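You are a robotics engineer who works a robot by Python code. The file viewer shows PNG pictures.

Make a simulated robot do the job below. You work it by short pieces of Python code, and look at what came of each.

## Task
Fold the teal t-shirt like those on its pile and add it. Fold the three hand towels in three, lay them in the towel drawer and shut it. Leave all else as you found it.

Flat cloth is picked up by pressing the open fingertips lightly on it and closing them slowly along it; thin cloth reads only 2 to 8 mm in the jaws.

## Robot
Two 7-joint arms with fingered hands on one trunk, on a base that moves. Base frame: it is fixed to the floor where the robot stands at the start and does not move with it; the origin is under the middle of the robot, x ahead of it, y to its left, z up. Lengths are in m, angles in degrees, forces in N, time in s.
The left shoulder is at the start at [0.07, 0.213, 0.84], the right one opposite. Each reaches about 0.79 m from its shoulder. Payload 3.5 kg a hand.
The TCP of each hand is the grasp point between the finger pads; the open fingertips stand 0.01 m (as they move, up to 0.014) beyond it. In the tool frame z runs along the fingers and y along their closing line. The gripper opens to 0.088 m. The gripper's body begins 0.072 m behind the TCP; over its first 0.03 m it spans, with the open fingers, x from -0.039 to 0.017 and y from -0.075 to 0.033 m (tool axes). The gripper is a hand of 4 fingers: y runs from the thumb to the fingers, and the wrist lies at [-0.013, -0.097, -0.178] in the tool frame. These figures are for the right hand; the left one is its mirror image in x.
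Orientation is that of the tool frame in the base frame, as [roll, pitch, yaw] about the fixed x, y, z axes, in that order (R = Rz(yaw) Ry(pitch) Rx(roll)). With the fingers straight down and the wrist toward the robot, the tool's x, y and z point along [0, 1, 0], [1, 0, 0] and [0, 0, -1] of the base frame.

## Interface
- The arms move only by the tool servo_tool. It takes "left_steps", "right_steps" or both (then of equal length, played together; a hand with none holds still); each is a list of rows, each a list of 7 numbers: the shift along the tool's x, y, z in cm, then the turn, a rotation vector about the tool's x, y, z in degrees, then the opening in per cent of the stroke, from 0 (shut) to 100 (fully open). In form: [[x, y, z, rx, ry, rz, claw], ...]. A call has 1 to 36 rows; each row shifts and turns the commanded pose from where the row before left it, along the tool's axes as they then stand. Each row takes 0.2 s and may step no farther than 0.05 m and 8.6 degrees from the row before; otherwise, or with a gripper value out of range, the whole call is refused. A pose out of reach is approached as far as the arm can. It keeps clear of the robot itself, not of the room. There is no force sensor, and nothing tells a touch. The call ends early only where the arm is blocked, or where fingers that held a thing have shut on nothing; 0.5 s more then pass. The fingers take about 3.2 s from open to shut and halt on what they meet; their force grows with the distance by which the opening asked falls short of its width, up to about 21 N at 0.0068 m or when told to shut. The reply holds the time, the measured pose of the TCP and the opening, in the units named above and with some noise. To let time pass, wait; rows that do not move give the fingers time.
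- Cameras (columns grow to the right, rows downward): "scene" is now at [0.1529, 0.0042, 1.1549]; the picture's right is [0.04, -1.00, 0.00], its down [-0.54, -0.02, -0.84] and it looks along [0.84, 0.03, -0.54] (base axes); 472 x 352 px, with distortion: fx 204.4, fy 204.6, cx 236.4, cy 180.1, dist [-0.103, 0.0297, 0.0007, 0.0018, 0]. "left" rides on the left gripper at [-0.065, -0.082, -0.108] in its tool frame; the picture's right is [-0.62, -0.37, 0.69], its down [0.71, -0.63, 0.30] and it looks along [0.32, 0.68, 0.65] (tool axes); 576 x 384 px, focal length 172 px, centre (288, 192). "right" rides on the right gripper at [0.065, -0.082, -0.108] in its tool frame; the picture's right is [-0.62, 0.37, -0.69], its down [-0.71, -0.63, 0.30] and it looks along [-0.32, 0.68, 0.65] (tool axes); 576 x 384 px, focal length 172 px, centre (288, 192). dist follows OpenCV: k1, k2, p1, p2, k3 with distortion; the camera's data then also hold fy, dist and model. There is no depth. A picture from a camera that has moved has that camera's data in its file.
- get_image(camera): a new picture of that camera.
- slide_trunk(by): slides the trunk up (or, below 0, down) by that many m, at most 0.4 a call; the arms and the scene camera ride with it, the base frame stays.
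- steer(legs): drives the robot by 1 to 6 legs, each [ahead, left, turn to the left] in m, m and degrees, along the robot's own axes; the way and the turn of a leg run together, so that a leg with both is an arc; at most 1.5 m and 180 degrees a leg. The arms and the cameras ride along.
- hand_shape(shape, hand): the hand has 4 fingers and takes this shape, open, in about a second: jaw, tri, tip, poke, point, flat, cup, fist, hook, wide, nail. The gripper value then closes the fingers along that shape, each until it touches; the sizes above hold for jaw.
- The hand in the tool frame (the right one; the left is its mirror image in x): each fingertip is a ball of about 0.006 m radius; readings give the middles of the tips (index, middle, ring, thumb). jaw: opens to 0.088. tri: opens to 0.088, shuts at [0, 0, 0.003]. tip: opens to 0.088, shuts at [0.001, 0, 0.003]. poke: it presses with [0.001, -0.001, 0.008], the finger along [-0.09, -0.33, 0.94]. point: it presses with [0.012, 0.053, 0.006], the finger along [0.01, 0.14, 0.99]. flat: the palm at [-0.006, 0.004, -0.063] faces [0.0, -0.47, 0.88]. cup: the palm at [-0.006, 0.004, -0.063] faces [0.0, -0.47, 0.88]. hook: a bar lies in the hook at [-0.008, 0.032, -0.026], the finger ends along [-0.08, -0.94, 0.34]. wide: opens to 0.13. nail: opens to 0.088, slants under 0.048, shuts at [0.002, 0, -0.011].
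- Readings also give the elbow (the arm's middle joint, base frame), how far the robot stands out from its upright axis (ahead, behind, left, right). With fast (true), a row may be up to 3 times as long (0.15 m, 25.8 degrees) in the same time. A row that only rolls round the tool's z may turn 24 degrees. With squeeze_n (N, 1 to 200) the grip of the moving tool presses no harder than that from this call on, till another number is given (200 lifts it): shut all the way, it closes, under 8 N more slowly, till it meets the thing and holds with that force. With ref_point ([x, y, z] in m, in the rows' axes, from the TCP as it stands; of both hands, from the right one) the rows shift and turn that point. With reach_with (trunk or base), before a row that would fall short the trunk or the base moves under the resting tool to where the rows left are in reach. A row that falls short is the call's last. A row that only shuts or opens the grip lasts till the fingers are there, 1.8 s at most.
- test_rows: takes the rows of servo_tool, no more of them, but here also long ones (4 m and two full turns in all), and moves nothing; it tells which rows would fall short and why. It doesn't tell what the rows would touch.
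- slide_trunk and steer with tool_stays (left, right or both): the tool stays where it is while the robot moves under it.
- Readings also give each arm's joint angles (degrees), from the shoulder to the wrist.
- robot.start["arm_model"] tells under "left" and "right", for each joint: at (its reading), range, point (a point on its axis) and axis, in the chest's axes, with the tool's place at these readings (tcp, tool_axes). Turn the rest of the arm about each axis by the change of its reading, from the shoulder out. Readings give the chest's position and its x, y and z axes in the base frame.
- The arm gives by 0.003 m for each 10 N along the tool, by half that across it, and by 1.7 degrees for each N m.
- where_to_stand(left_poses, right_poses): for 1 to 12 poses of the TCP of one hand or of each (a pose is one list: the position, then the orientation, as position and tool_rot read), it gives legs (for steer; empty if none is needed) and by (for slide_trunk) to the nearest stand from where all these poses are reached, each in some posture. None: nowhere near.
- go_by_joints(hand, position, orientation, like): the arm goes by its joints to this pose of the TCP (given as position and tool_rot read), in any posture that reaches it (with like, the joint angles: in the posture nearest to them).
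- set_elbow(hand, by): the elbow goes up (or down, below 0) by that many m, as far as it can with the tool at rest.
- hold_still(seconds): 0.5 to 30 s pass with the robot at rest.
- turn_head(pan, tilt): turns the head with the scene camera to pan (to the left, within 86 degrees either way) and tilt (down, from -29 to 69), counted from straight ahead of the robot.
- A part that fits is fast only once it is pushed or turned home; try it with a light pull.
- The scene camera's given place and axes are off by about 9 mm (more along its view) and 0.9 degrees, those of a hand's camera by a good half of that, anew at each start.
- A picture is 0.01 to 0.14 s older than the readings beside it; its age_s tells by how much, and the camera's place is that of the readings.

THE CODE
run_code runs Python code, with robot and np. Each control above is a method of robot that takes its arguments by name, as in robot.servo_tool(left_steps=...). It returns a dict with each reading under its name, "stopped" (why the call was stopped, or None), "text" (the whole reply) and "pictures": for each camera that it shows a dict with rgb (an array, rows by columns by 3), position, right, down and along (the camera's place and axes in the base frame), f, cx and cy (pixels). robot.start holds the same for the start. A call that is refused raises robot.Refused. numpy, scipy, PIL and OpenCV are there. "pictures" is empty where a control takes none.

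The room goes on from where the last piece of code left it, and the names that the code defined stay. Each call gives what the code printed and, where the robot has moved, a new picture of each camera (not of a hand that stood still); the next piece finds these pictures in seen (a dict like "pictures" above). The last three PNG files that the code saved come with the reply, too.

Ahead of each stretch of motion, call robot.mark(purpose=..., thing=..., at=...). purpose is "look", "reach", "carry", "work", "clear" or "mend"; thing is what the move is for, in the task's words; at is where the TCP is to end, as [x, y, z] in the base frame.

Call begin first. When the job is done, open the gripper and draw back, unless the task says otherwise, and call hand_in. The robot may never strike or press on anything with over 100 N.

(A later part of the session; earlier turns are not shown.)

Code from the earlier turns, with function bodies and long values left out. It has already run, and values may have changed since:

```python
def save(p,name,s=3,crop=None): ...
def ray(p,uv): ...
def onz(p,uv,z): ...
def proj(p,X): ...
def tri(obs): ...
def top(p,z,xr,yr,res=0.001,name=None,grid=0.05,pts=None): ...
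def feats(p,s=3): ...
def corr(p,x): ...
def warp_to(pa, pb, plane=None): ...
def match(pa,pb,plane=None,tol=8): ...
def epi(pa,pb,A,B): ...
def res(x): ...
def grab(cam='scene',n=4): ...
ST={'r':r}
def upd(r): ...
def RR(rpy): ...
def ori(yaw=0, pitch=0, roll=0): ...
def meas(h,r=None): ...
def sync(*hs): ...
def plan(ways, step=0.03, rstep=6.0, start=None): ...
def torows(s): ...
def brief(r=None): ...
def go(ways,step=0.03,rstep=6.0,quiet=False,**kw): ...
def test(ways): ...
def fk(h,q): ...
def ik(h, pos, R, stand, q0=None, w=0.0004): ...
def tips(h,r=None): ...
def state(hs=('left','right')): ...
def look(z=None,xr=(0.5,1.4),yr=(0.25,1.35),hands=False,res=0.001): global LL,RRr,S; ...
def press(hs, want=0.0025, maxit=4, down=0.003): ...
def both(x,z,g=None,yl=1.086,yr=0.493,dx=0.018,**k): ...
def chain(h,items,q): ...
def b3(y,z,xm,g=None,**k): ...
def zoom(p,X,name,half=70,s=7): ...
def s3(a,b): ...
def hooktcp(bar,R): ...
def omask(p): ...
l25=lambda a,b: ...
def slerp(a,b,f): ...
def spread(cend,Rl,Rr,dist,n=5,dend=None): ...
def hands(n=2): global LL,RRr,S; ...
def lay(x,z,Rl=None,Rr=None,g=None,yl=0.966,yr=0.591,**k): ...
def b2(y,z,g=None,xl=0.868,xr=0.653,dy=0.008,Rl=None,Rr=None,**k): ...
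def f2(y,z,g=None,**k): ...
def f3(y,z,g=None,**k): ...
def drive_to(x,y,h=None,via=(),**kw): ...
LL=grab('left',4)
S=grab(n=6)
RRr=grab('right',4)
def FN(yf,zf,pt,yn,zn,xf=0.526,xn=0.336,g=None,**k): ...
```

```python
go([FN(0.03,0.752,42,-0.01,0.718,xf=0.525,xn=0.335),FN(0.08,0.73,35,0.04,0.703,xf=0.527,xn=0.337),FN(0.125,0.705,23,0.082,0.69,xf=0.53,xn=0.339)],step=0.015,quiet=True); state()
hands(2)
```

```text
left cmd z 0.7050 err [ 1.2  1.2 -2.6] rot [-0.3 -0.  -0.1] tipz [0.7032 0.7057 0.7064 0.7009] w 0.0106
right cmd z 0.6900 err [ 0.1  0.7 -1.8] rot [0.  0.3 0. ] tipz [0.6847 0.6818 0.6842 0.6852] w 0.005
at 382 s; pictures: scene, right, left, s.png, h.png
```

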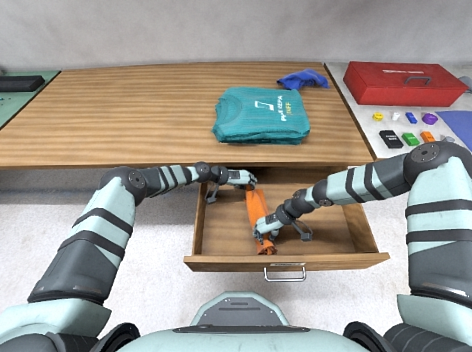

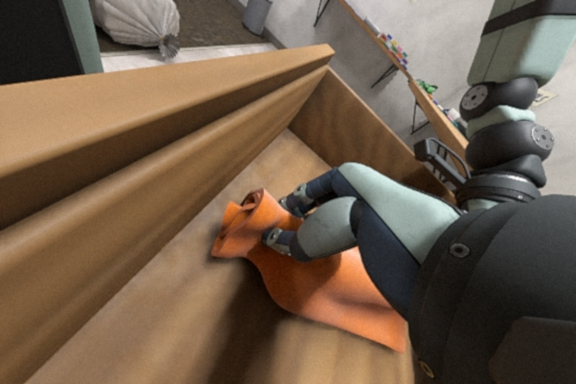

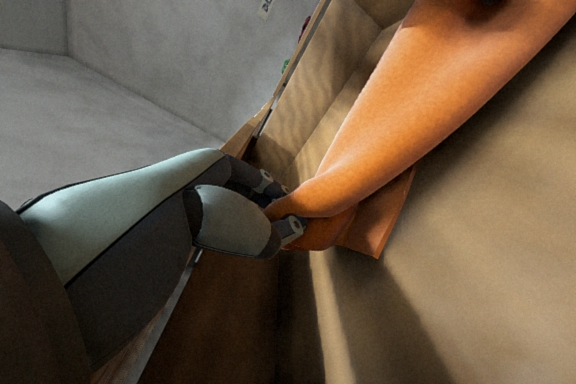

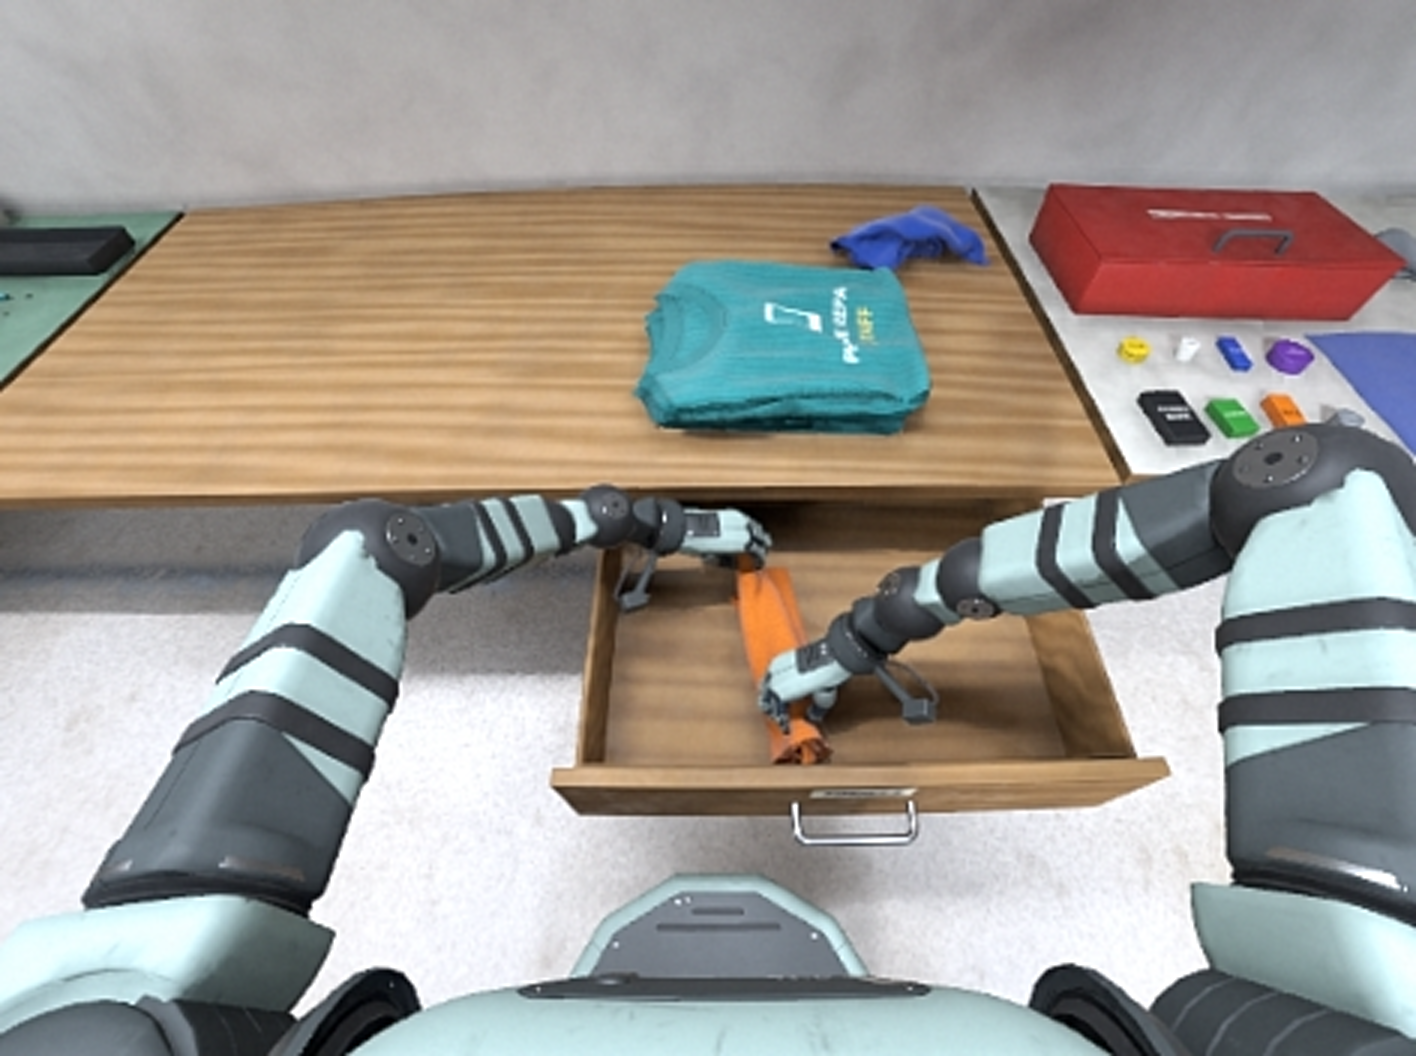

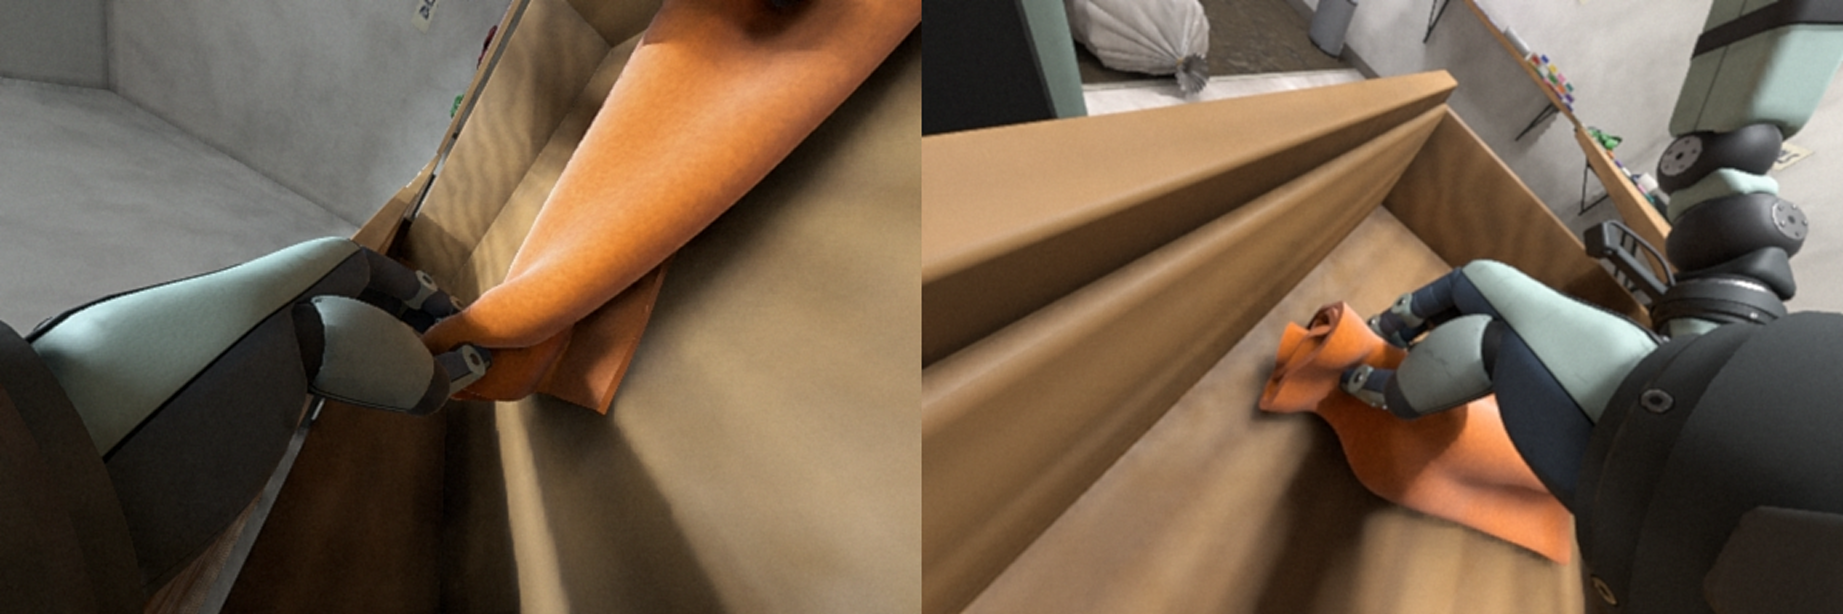

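```python
go([FN(0.128,0.695,8,0.084,0.668,xf=0.531,xn=0.341),FN(0.126,0.69,0,0.082,0.654,xf=0.531,xn=0.342,step=0.008)],step=0.012,quiet=True); state()
go([dict(right=([0.342,0.082,0.6525],None,78),n=8)],quiet=True); state()
hands(2)
```

```text
left cmd z 0.6900 err [ 0.2  1.2 -1.7] rot [0.1 0.  0.2] tipz [0.6847 0.6862 0.6904 0.6876] w 0.0095
right cmd z 0.6540 err [0.4 3.2 6.2] rot [-0.3  0.  -0.3] tipz [0.6567 0.6551 0.6565 0.6574] w 0.0053
left cmd z 0.6900 err [ 0.   0.4 -1.5] rot [0.1 0.  0.3] tipz [0.6849 0.6864 0.6906 0.6878] w 0.0095
right cmd z 0.6525 err [1.1 2.1 3.6] rot [-1.  -0.2 -0.3] tipz [0.655  0.6524 0.6522 0.6516] w 0.0734
at 388 s; pictures: scene, right, left, s.png, h.png
```

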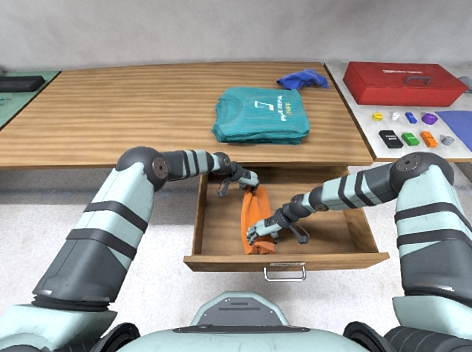

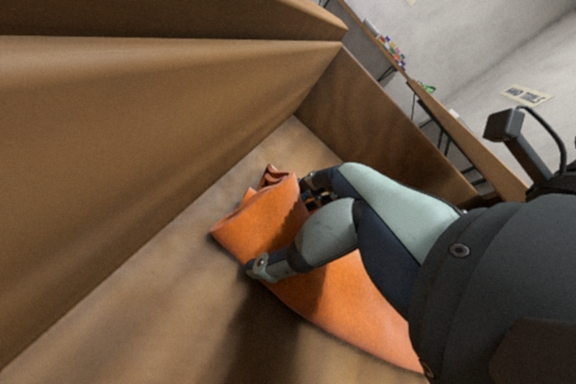

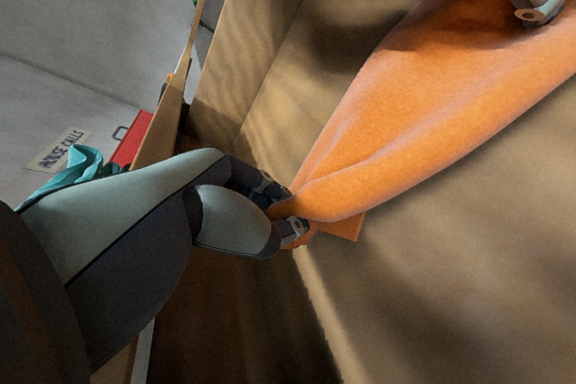

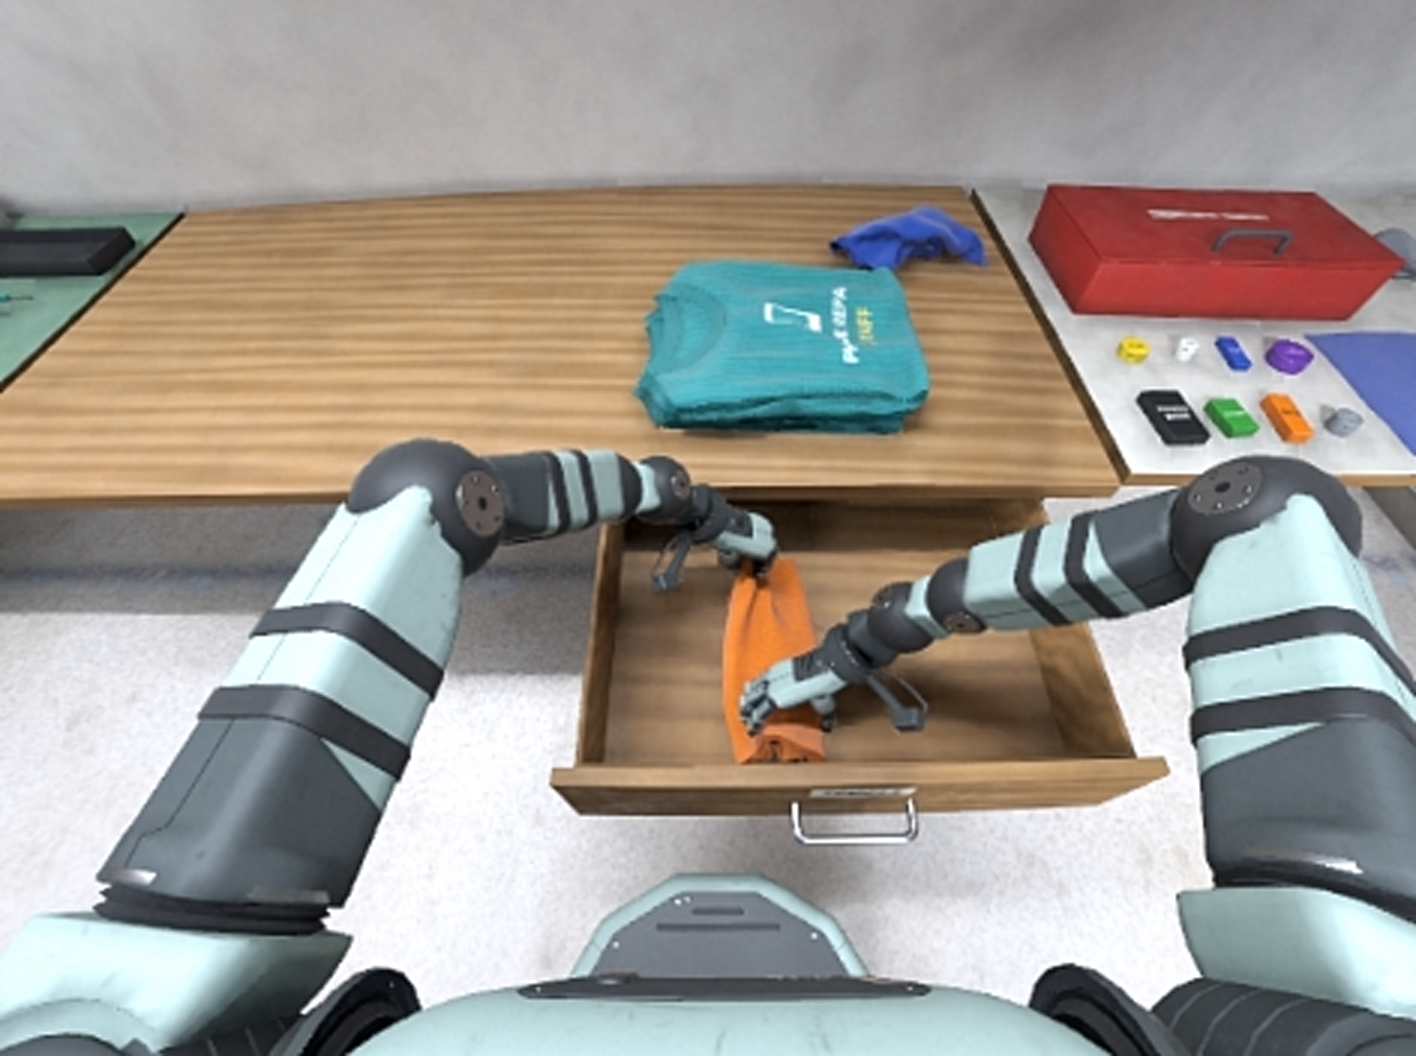

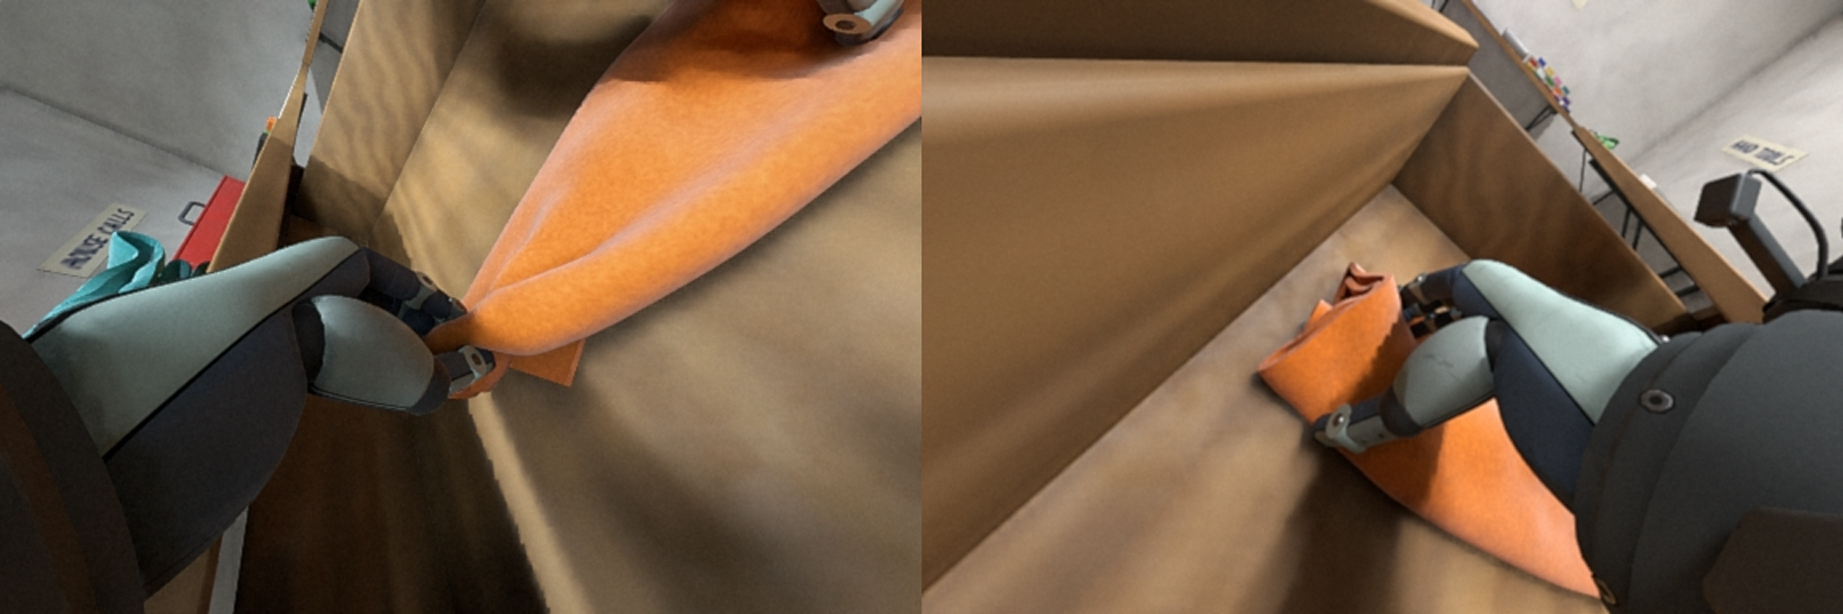

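```python
S=grab(n=5); RRr=grab('right',3)
m3=zoom(S,[0.34,0.1,0.655],'c.png',half=32,s=15)
m1=zoom(RRr,[0.305,0.1,0.655],'a.png',half=60,s=8)
_=top(S,0.648,(0.25,0.62),(-0.02,0.25),res=0.0004,name='t.png',grid=0.02)
```

```text
c.png origin 225 209 scale 15
a.png origin 196 125 scale 8
at 388 s; pictures: c.png, a.png, t.png
```

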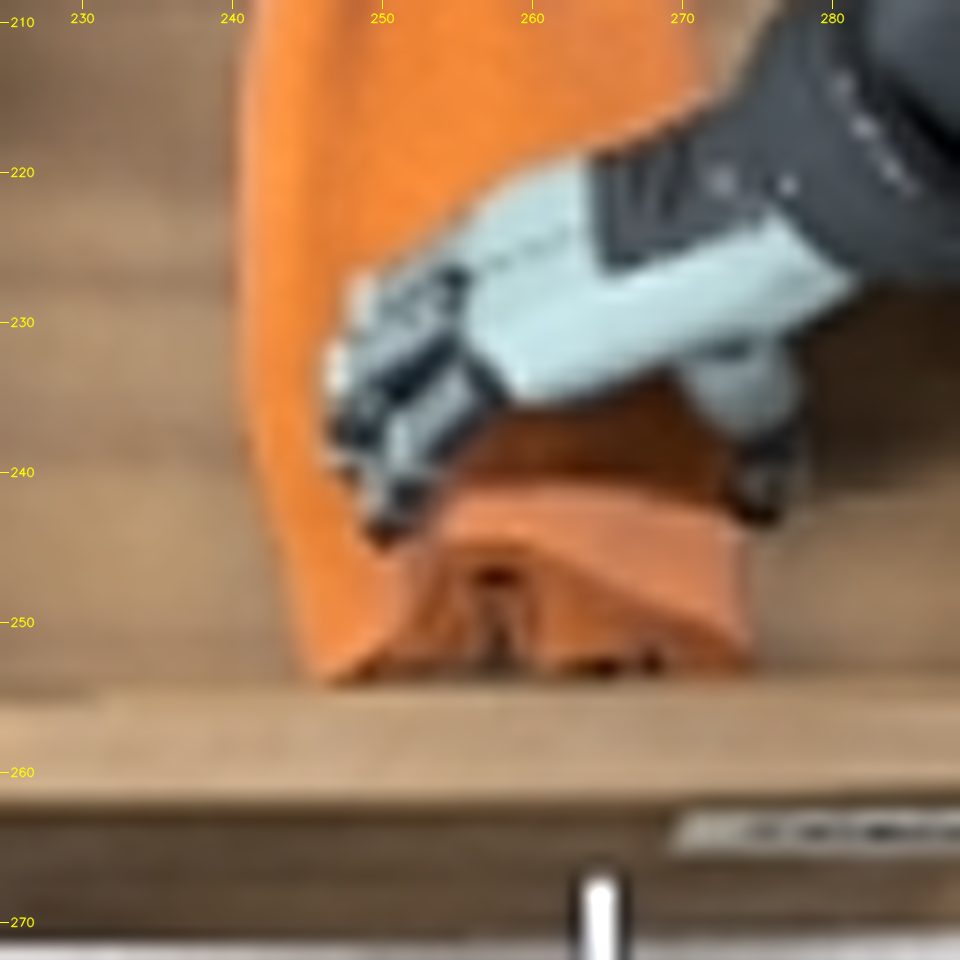

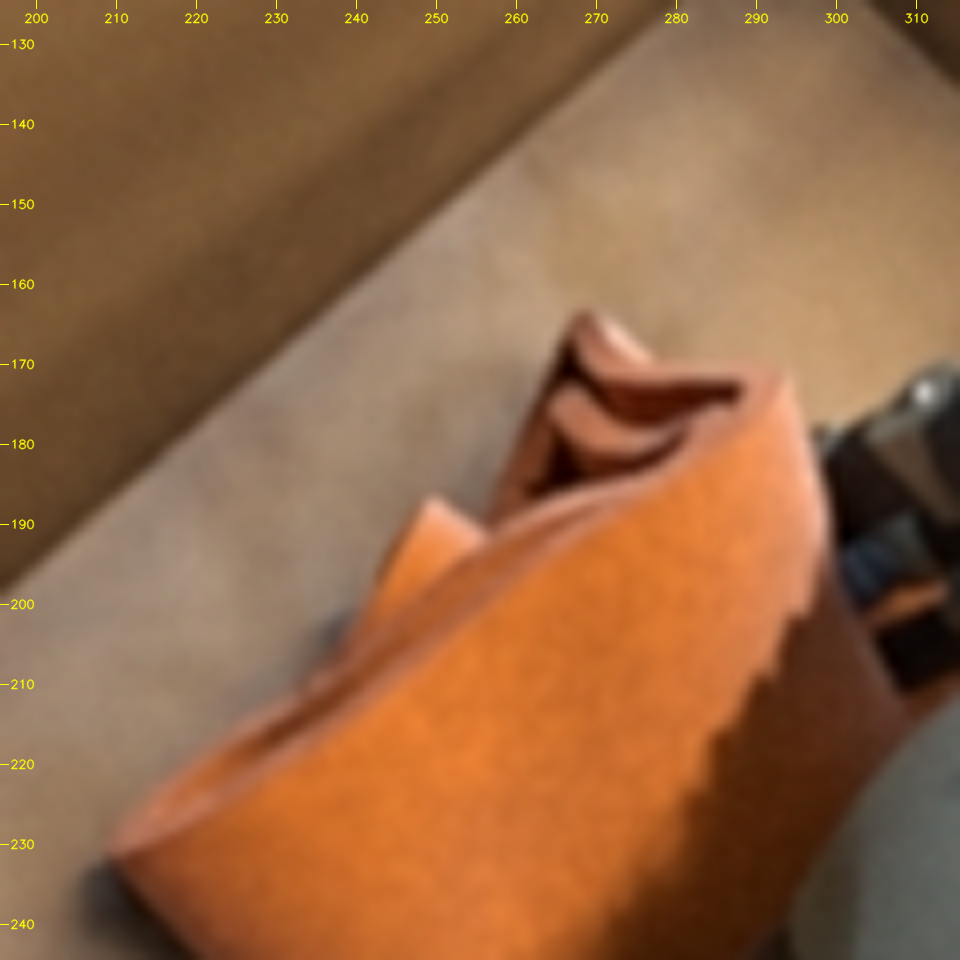

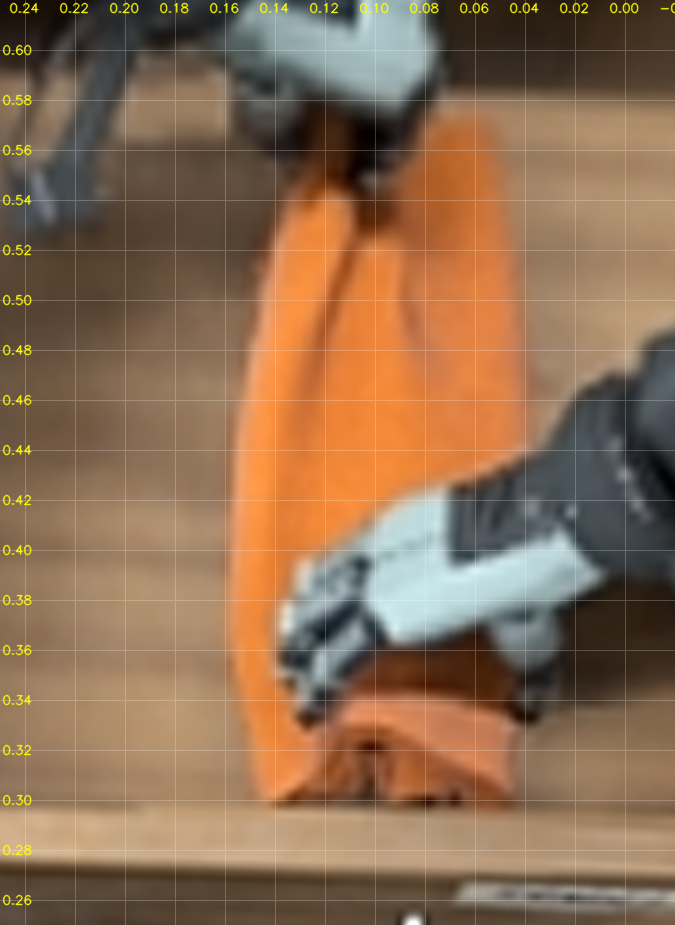

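```python
Rr2=ori(88.5,-6,12)
go([dict(right=([0.342,0.085,0.70],),step=0.016),
    dict(right=([0.343,0.139,0.70],Rr2,78)),
    dict(right=([0.343,0.139,0.650],),step=0.01)],quiet=True); state(('right',))
hands(2)
```

```text
!! time: 389.2
left_position: [0.532, 0.1275, 0.6886]
left_tool_rot: [-180.0, -6.0, 1.8]
left_gripper_width: 0.0095
left_shape: jaw
left_fingertips: [[-0.0038, 0.0119, 0.0032], [0.0096, 0.0119, 0.0031], [0.0226, 0.0076, 0.0003], [-0.0009, -0.0058, 0.0006]]
left_joint angles: [93.5, -5.2, 21.0, 58.4, -16.7, -23.5, -76.3]
left_elbow: [0.342, 0.3459, 1.068]
right_position: [0.3429, 0.1351, 0.6985]
right_tool_rot: [-174.5, -12.1, 177.3]
right_gripper_width: 0.0524
right_shape: jaw
right_fingertips: [[0.0058, 0.033, 0.0027], [-0.0096, 0.0333, 0.0049], [-0.023, 0.034, 0.0002], [-0.0004, -0.0337, 0.0021]]
right_joint angles: [101.6, 17.8, 37.1, 103.6, 9.1, -14.8, -90.3]
right_elbow: [0.323, -0.1172, 1
left [0.532, 0.1275, 0.6886] [-180.0, -6.0, 1.8] w 0.0095 err mm [ 1.   1.5 -1.4] q [93.5, -5.2, 21.0, 58.4, -16.7, -23.5, -76.3] elb [0.342, 0.3459, 1.068]
right [0.3429, 0.1351, 0.6985] [-174.5, -12.1, 177.3] w 0.0524 err mm [-0.1 -3.9 48.5] q [101.6, 17.8, 37.1, 103.6, 9.1, -14.8, -90.3] elb [0.323, -0.1172, 1.112]
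t 389.2 base [-0.0221, 0.1774, -1.4] chest [-0.0212, 0.1781, 1.0767] stopped stopped in row 5 (right hand): the held thing left the tool; the commanded pose is now the measured one
right cmd z 0.6985 err [0. 0. 0.] rot [0. 0. 0.] tipz [0.694  0.6886 0.6903 0.6995] w 0.0524
at 389 s; pictures: scene, right, s.png, h.png
```

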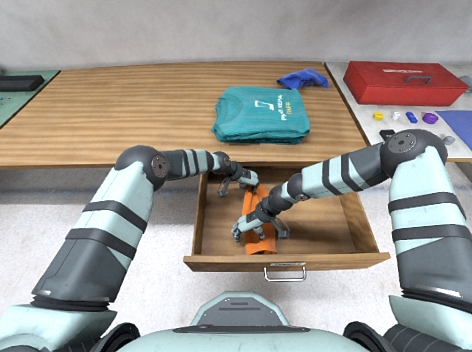

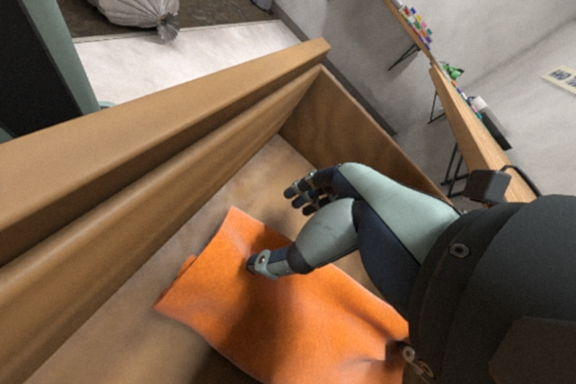

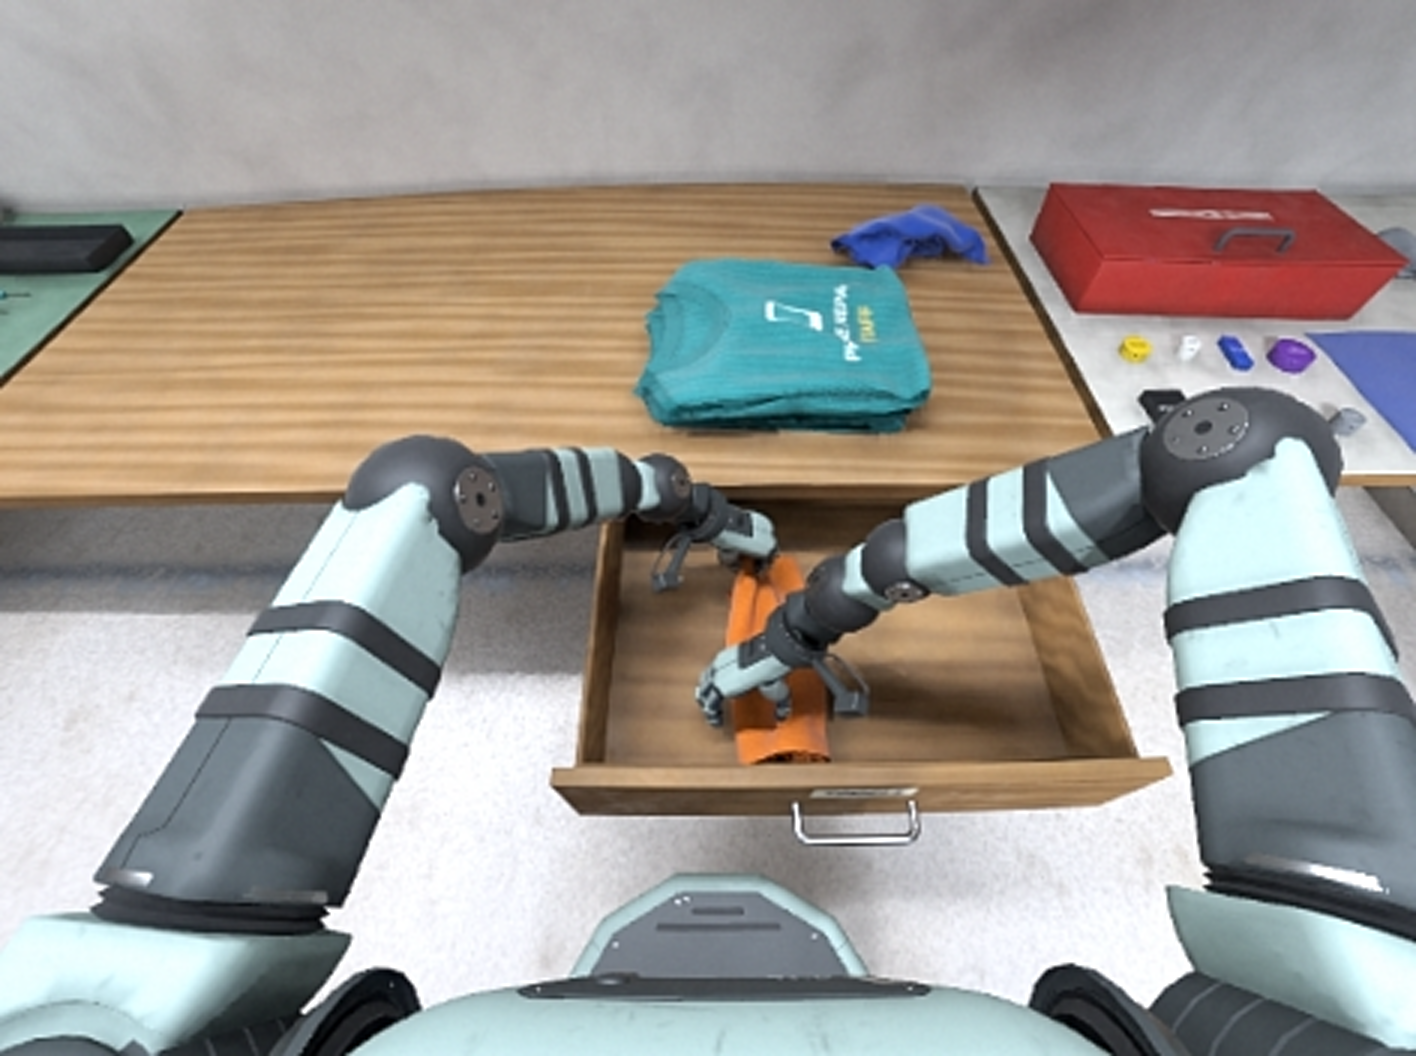

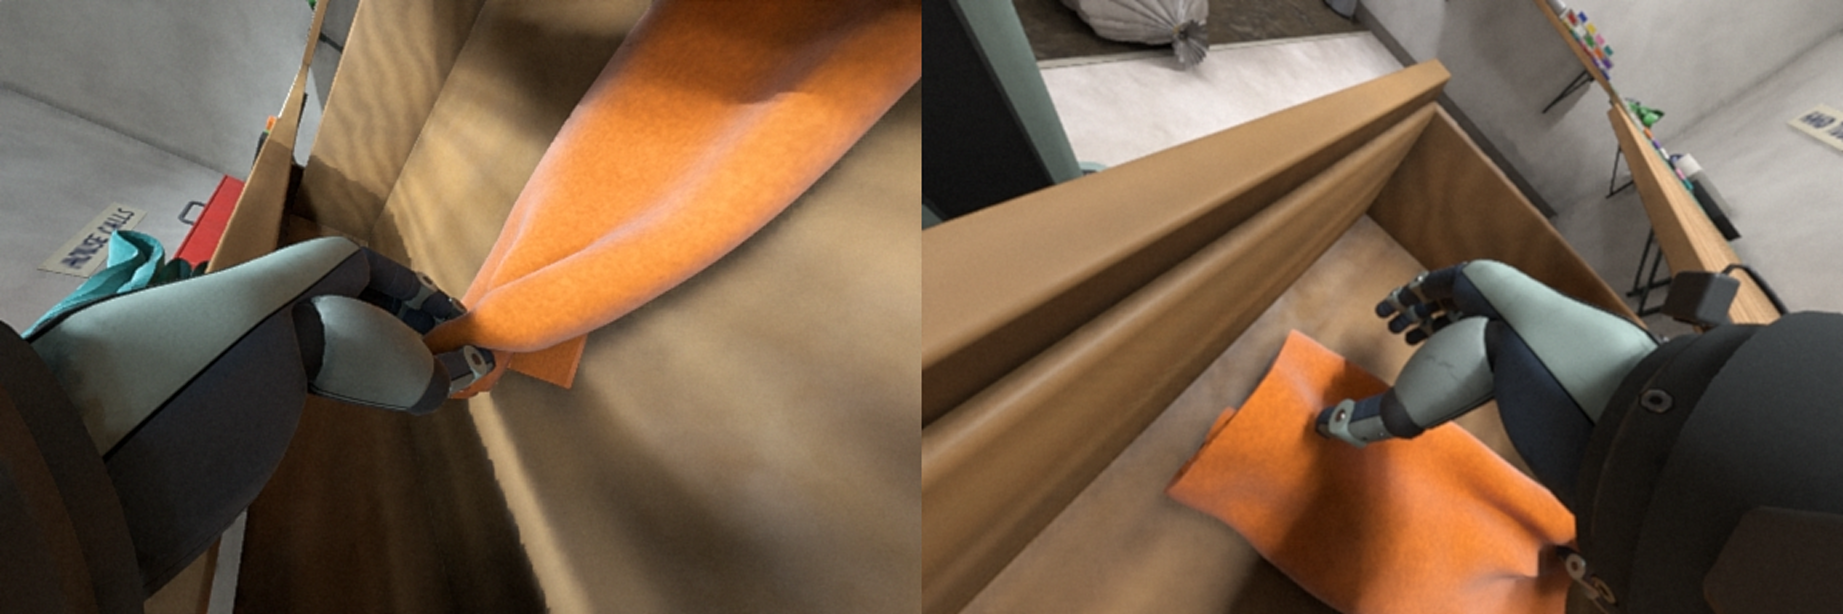

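```python
go([dict(right=([0.343,0.134,0.68],Rr2,76),n=2),dict(right=([0.343,0.134,0.650],),step=0.01)],quiet=True); state(('right',))
hands(2)
```

```text
right cmd z 0.6500 err [ 0.  -0.1  3.1] rot [-0.4  0.2 -0.1] tipz [0.6482 0.6449 0.6445 0.6548] w 0.0664
at 391 s; pictures: scene, right, s.png, h.png
```

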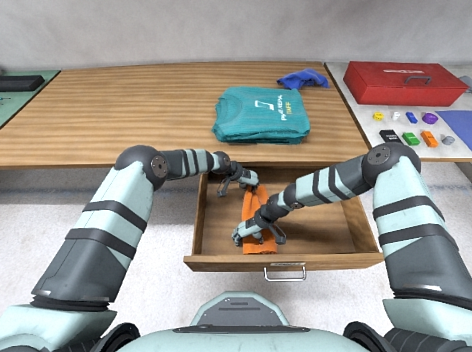

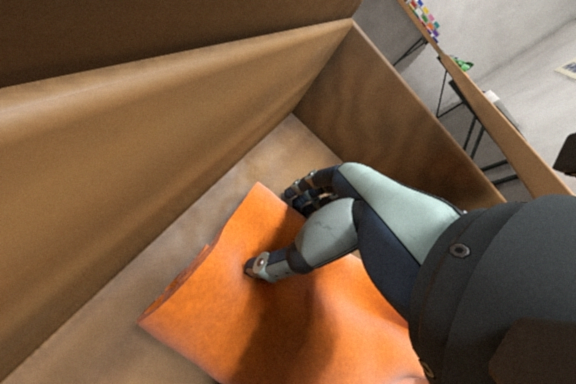

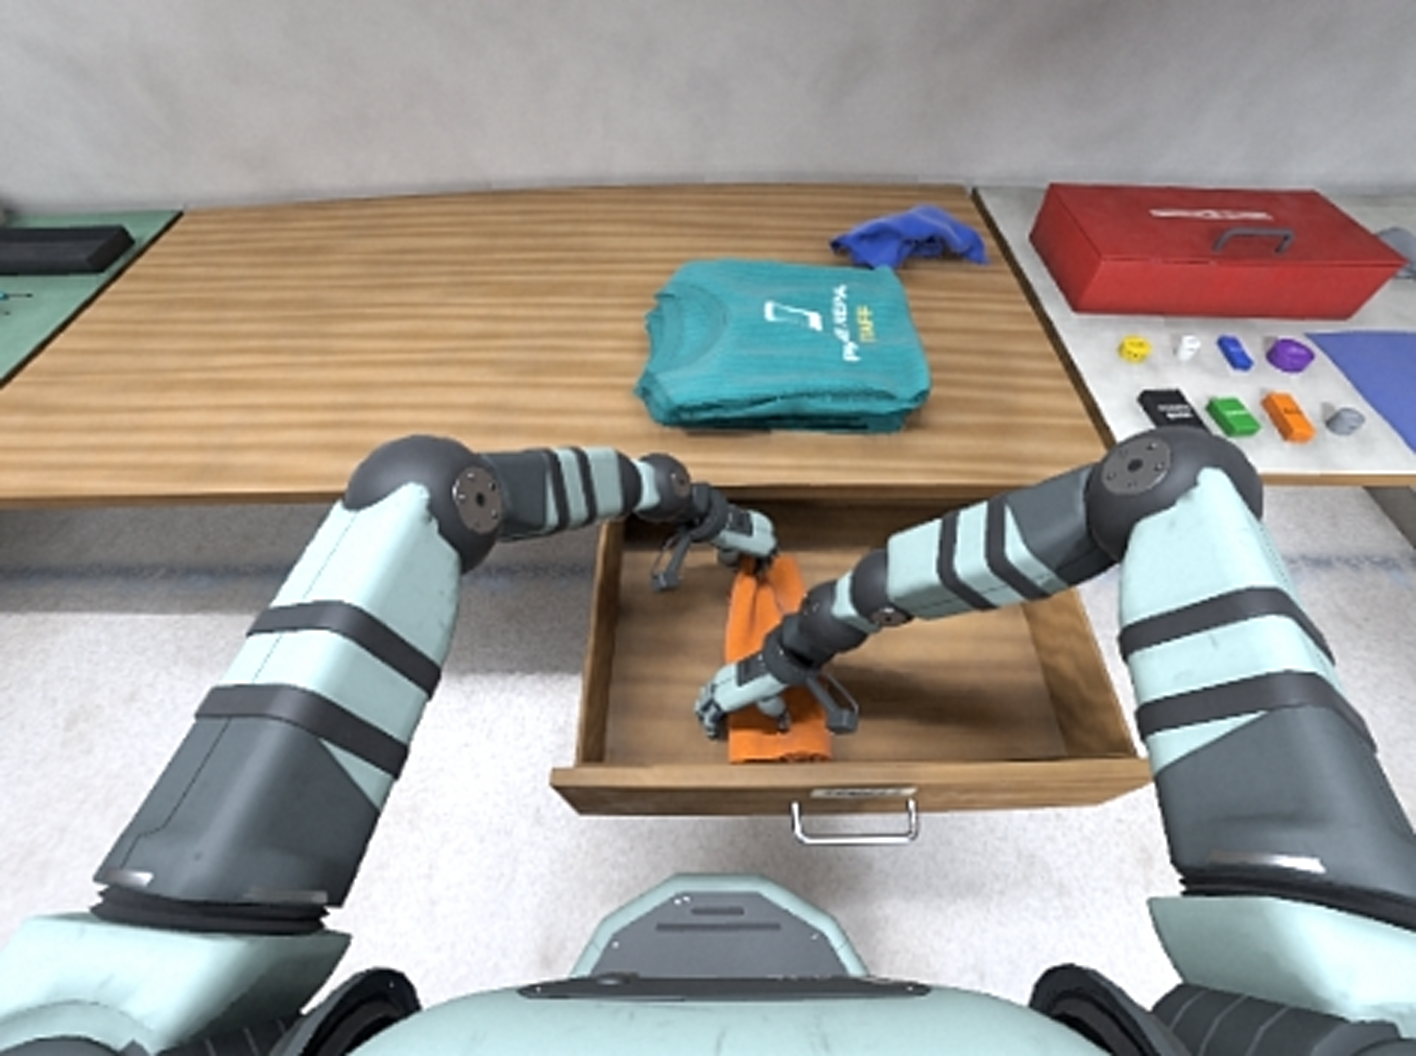

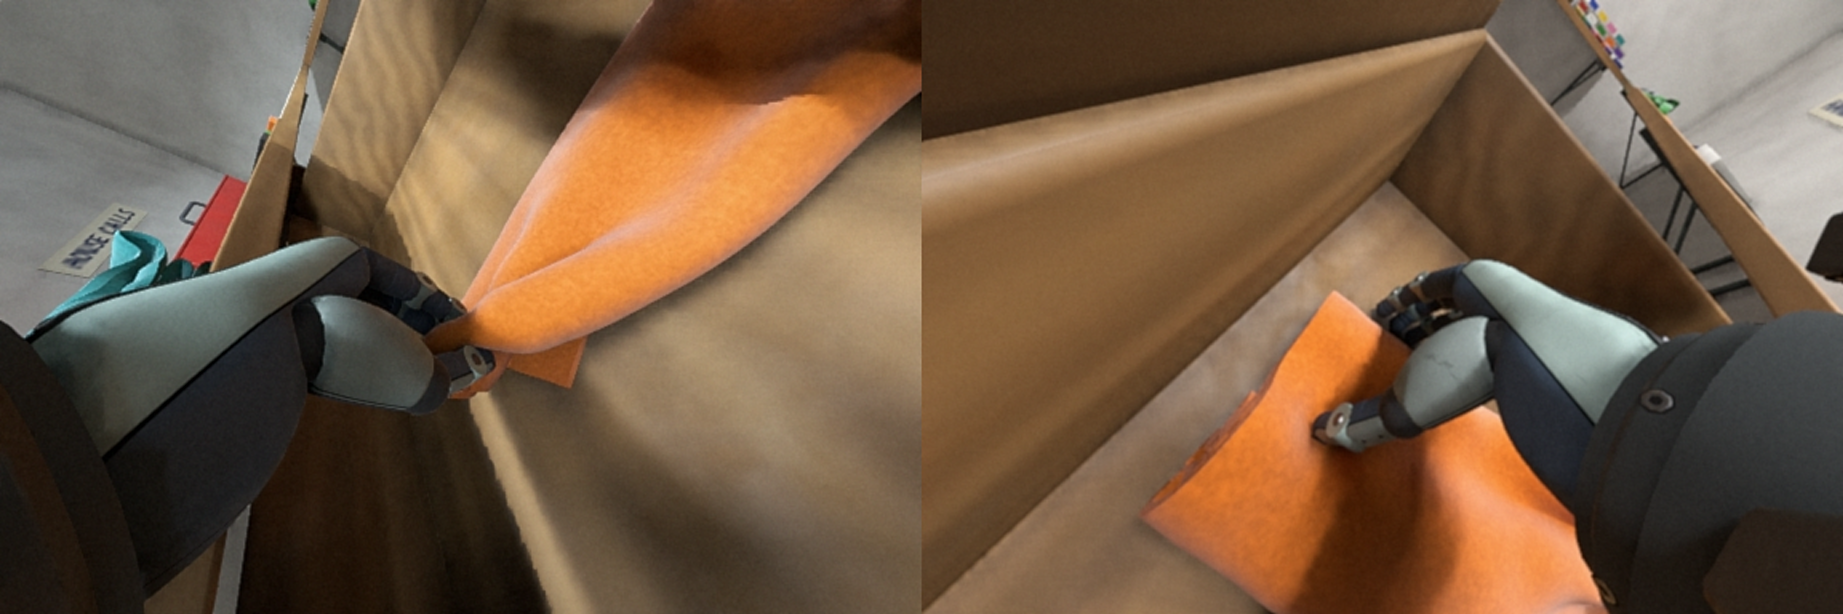

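```python
go([dict(right=(None,None,0),n=8)],quiet=True); state(('right',))
go([dict(left=([0.531,0.128,0.705],),right=([0.342,0.133,0.695],),step=0.012),
    dict(left=([0.527,0.20,0.795],ori(-88,-10,6)),right=([0.336,0.205,0.797],ori(88.5,8,12)),step=0.02)],quiet=True); state()
hands(2)
```

```text
right cmd z 0.6500 err [0.4 0.3 1.6] rot [ 0.1 -0.   0. ] tipz [0.6487 0.6457 0.6448 0.6523] w 0.0123
left cmd z 0.7950 err [ 1.2  1.  -1. ] rot [0.1 0.1 0.4] tipz [0.7889 0.7892 0.7952 0.7932] w 0.0081
right cmd z 0.7970 err [-0.3 -0.8  0.5] rot [-0.2  0.1 -0.2] tipz [0.7962 0.7927 0.7927 0.7941] w 0.0073
at 398 s; pictures: scene, right, left, s.png, h.png
```

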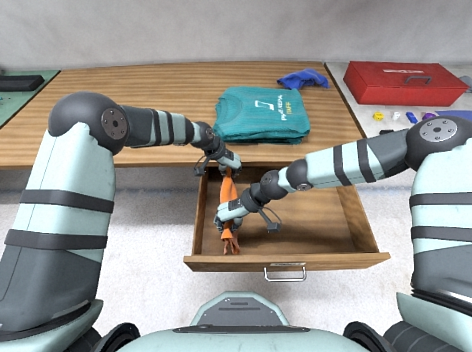

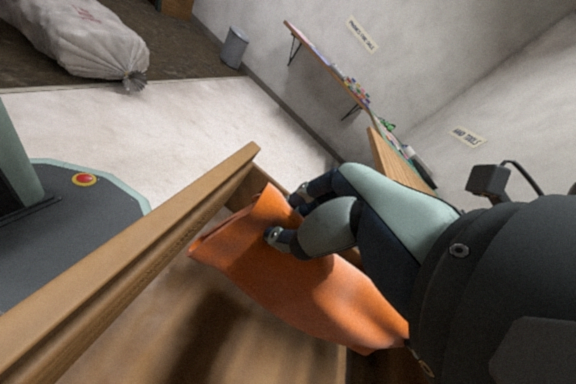

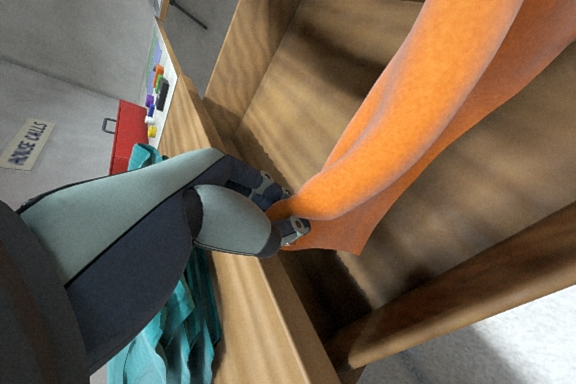

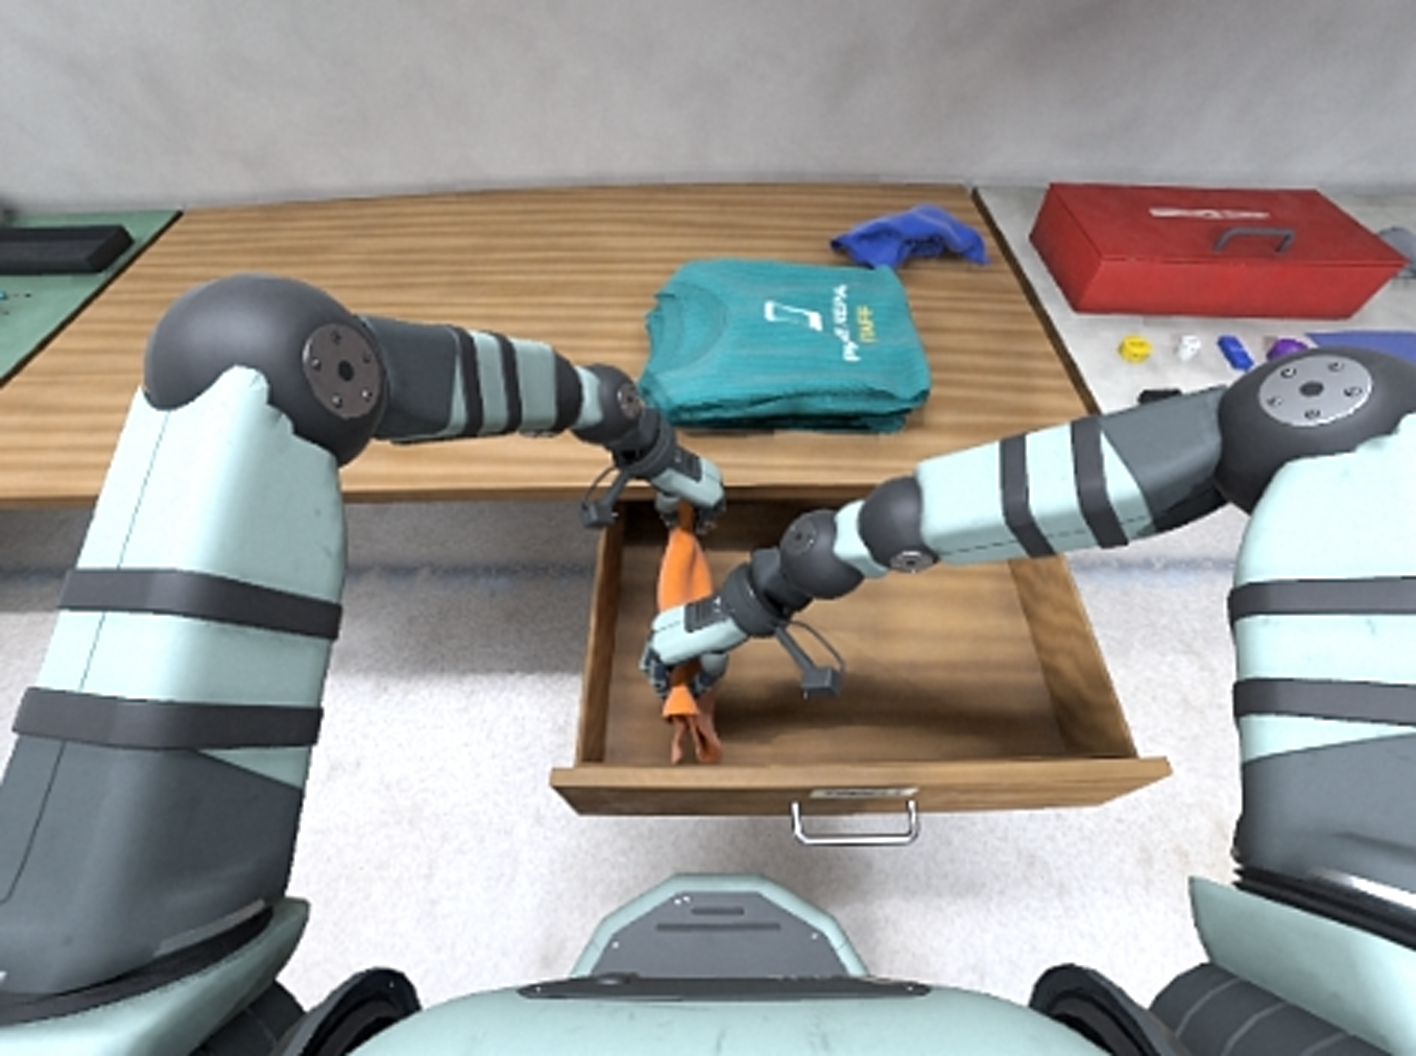

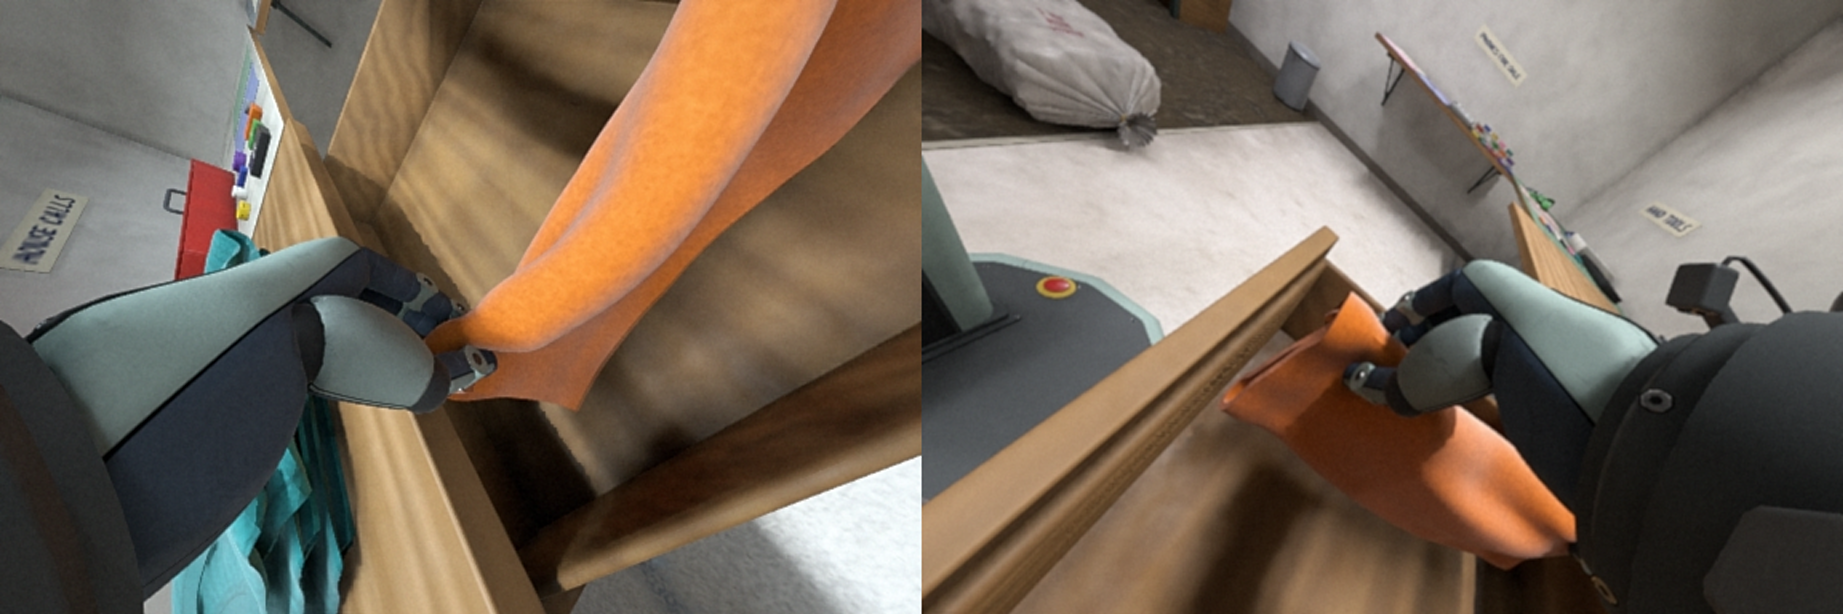

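```python
def FL(y,z,pt,g=None,xf=0.528,xn=0.338,dy=0.005,dz=0.003,**k): return dict(left=([xf,y,z],ori(-90,-pt,6),g),right=([xn,y+dy,z+dz],ori(88.5,pt,18),g),**k)
W=[FL(0.205,0.775,35),FL(0.195,0.745,38),FL(0.175,0.715,38),FL(0.15,0.685,35),FL(0.13,0.658,25)]
t=test(W)
if 'every row' in t['text']:
    go(W[:3],step=0.012,rstep=5,quiet=True); state(); hands(2)
```

```text
left hand would fall short: row 4 (row 4: joint 2 at its end (1 is at the shoulder); short by 0.013 m and 1.0 degrees; another posture of the arm reaches the last pose; with reach_with the robot looks for a place from which the rows are in reach)
left fingertips at the last pose, as now bent (base frame): [[0.524, 0.122, 0.649], [0.537, 0.123, 0.651], [0.551, 0.124, 0.657], [0.526, 0.138, 0.658]]
right fingertips at the last pose, as now bent (base frame): [[0.332, 0.144, 0.663], [0.346, 0.145, 0.659], [0.36, 0.142, 0.656], [0.337, 0.124, 0.654]]
at 399 s; pictures: scene
```

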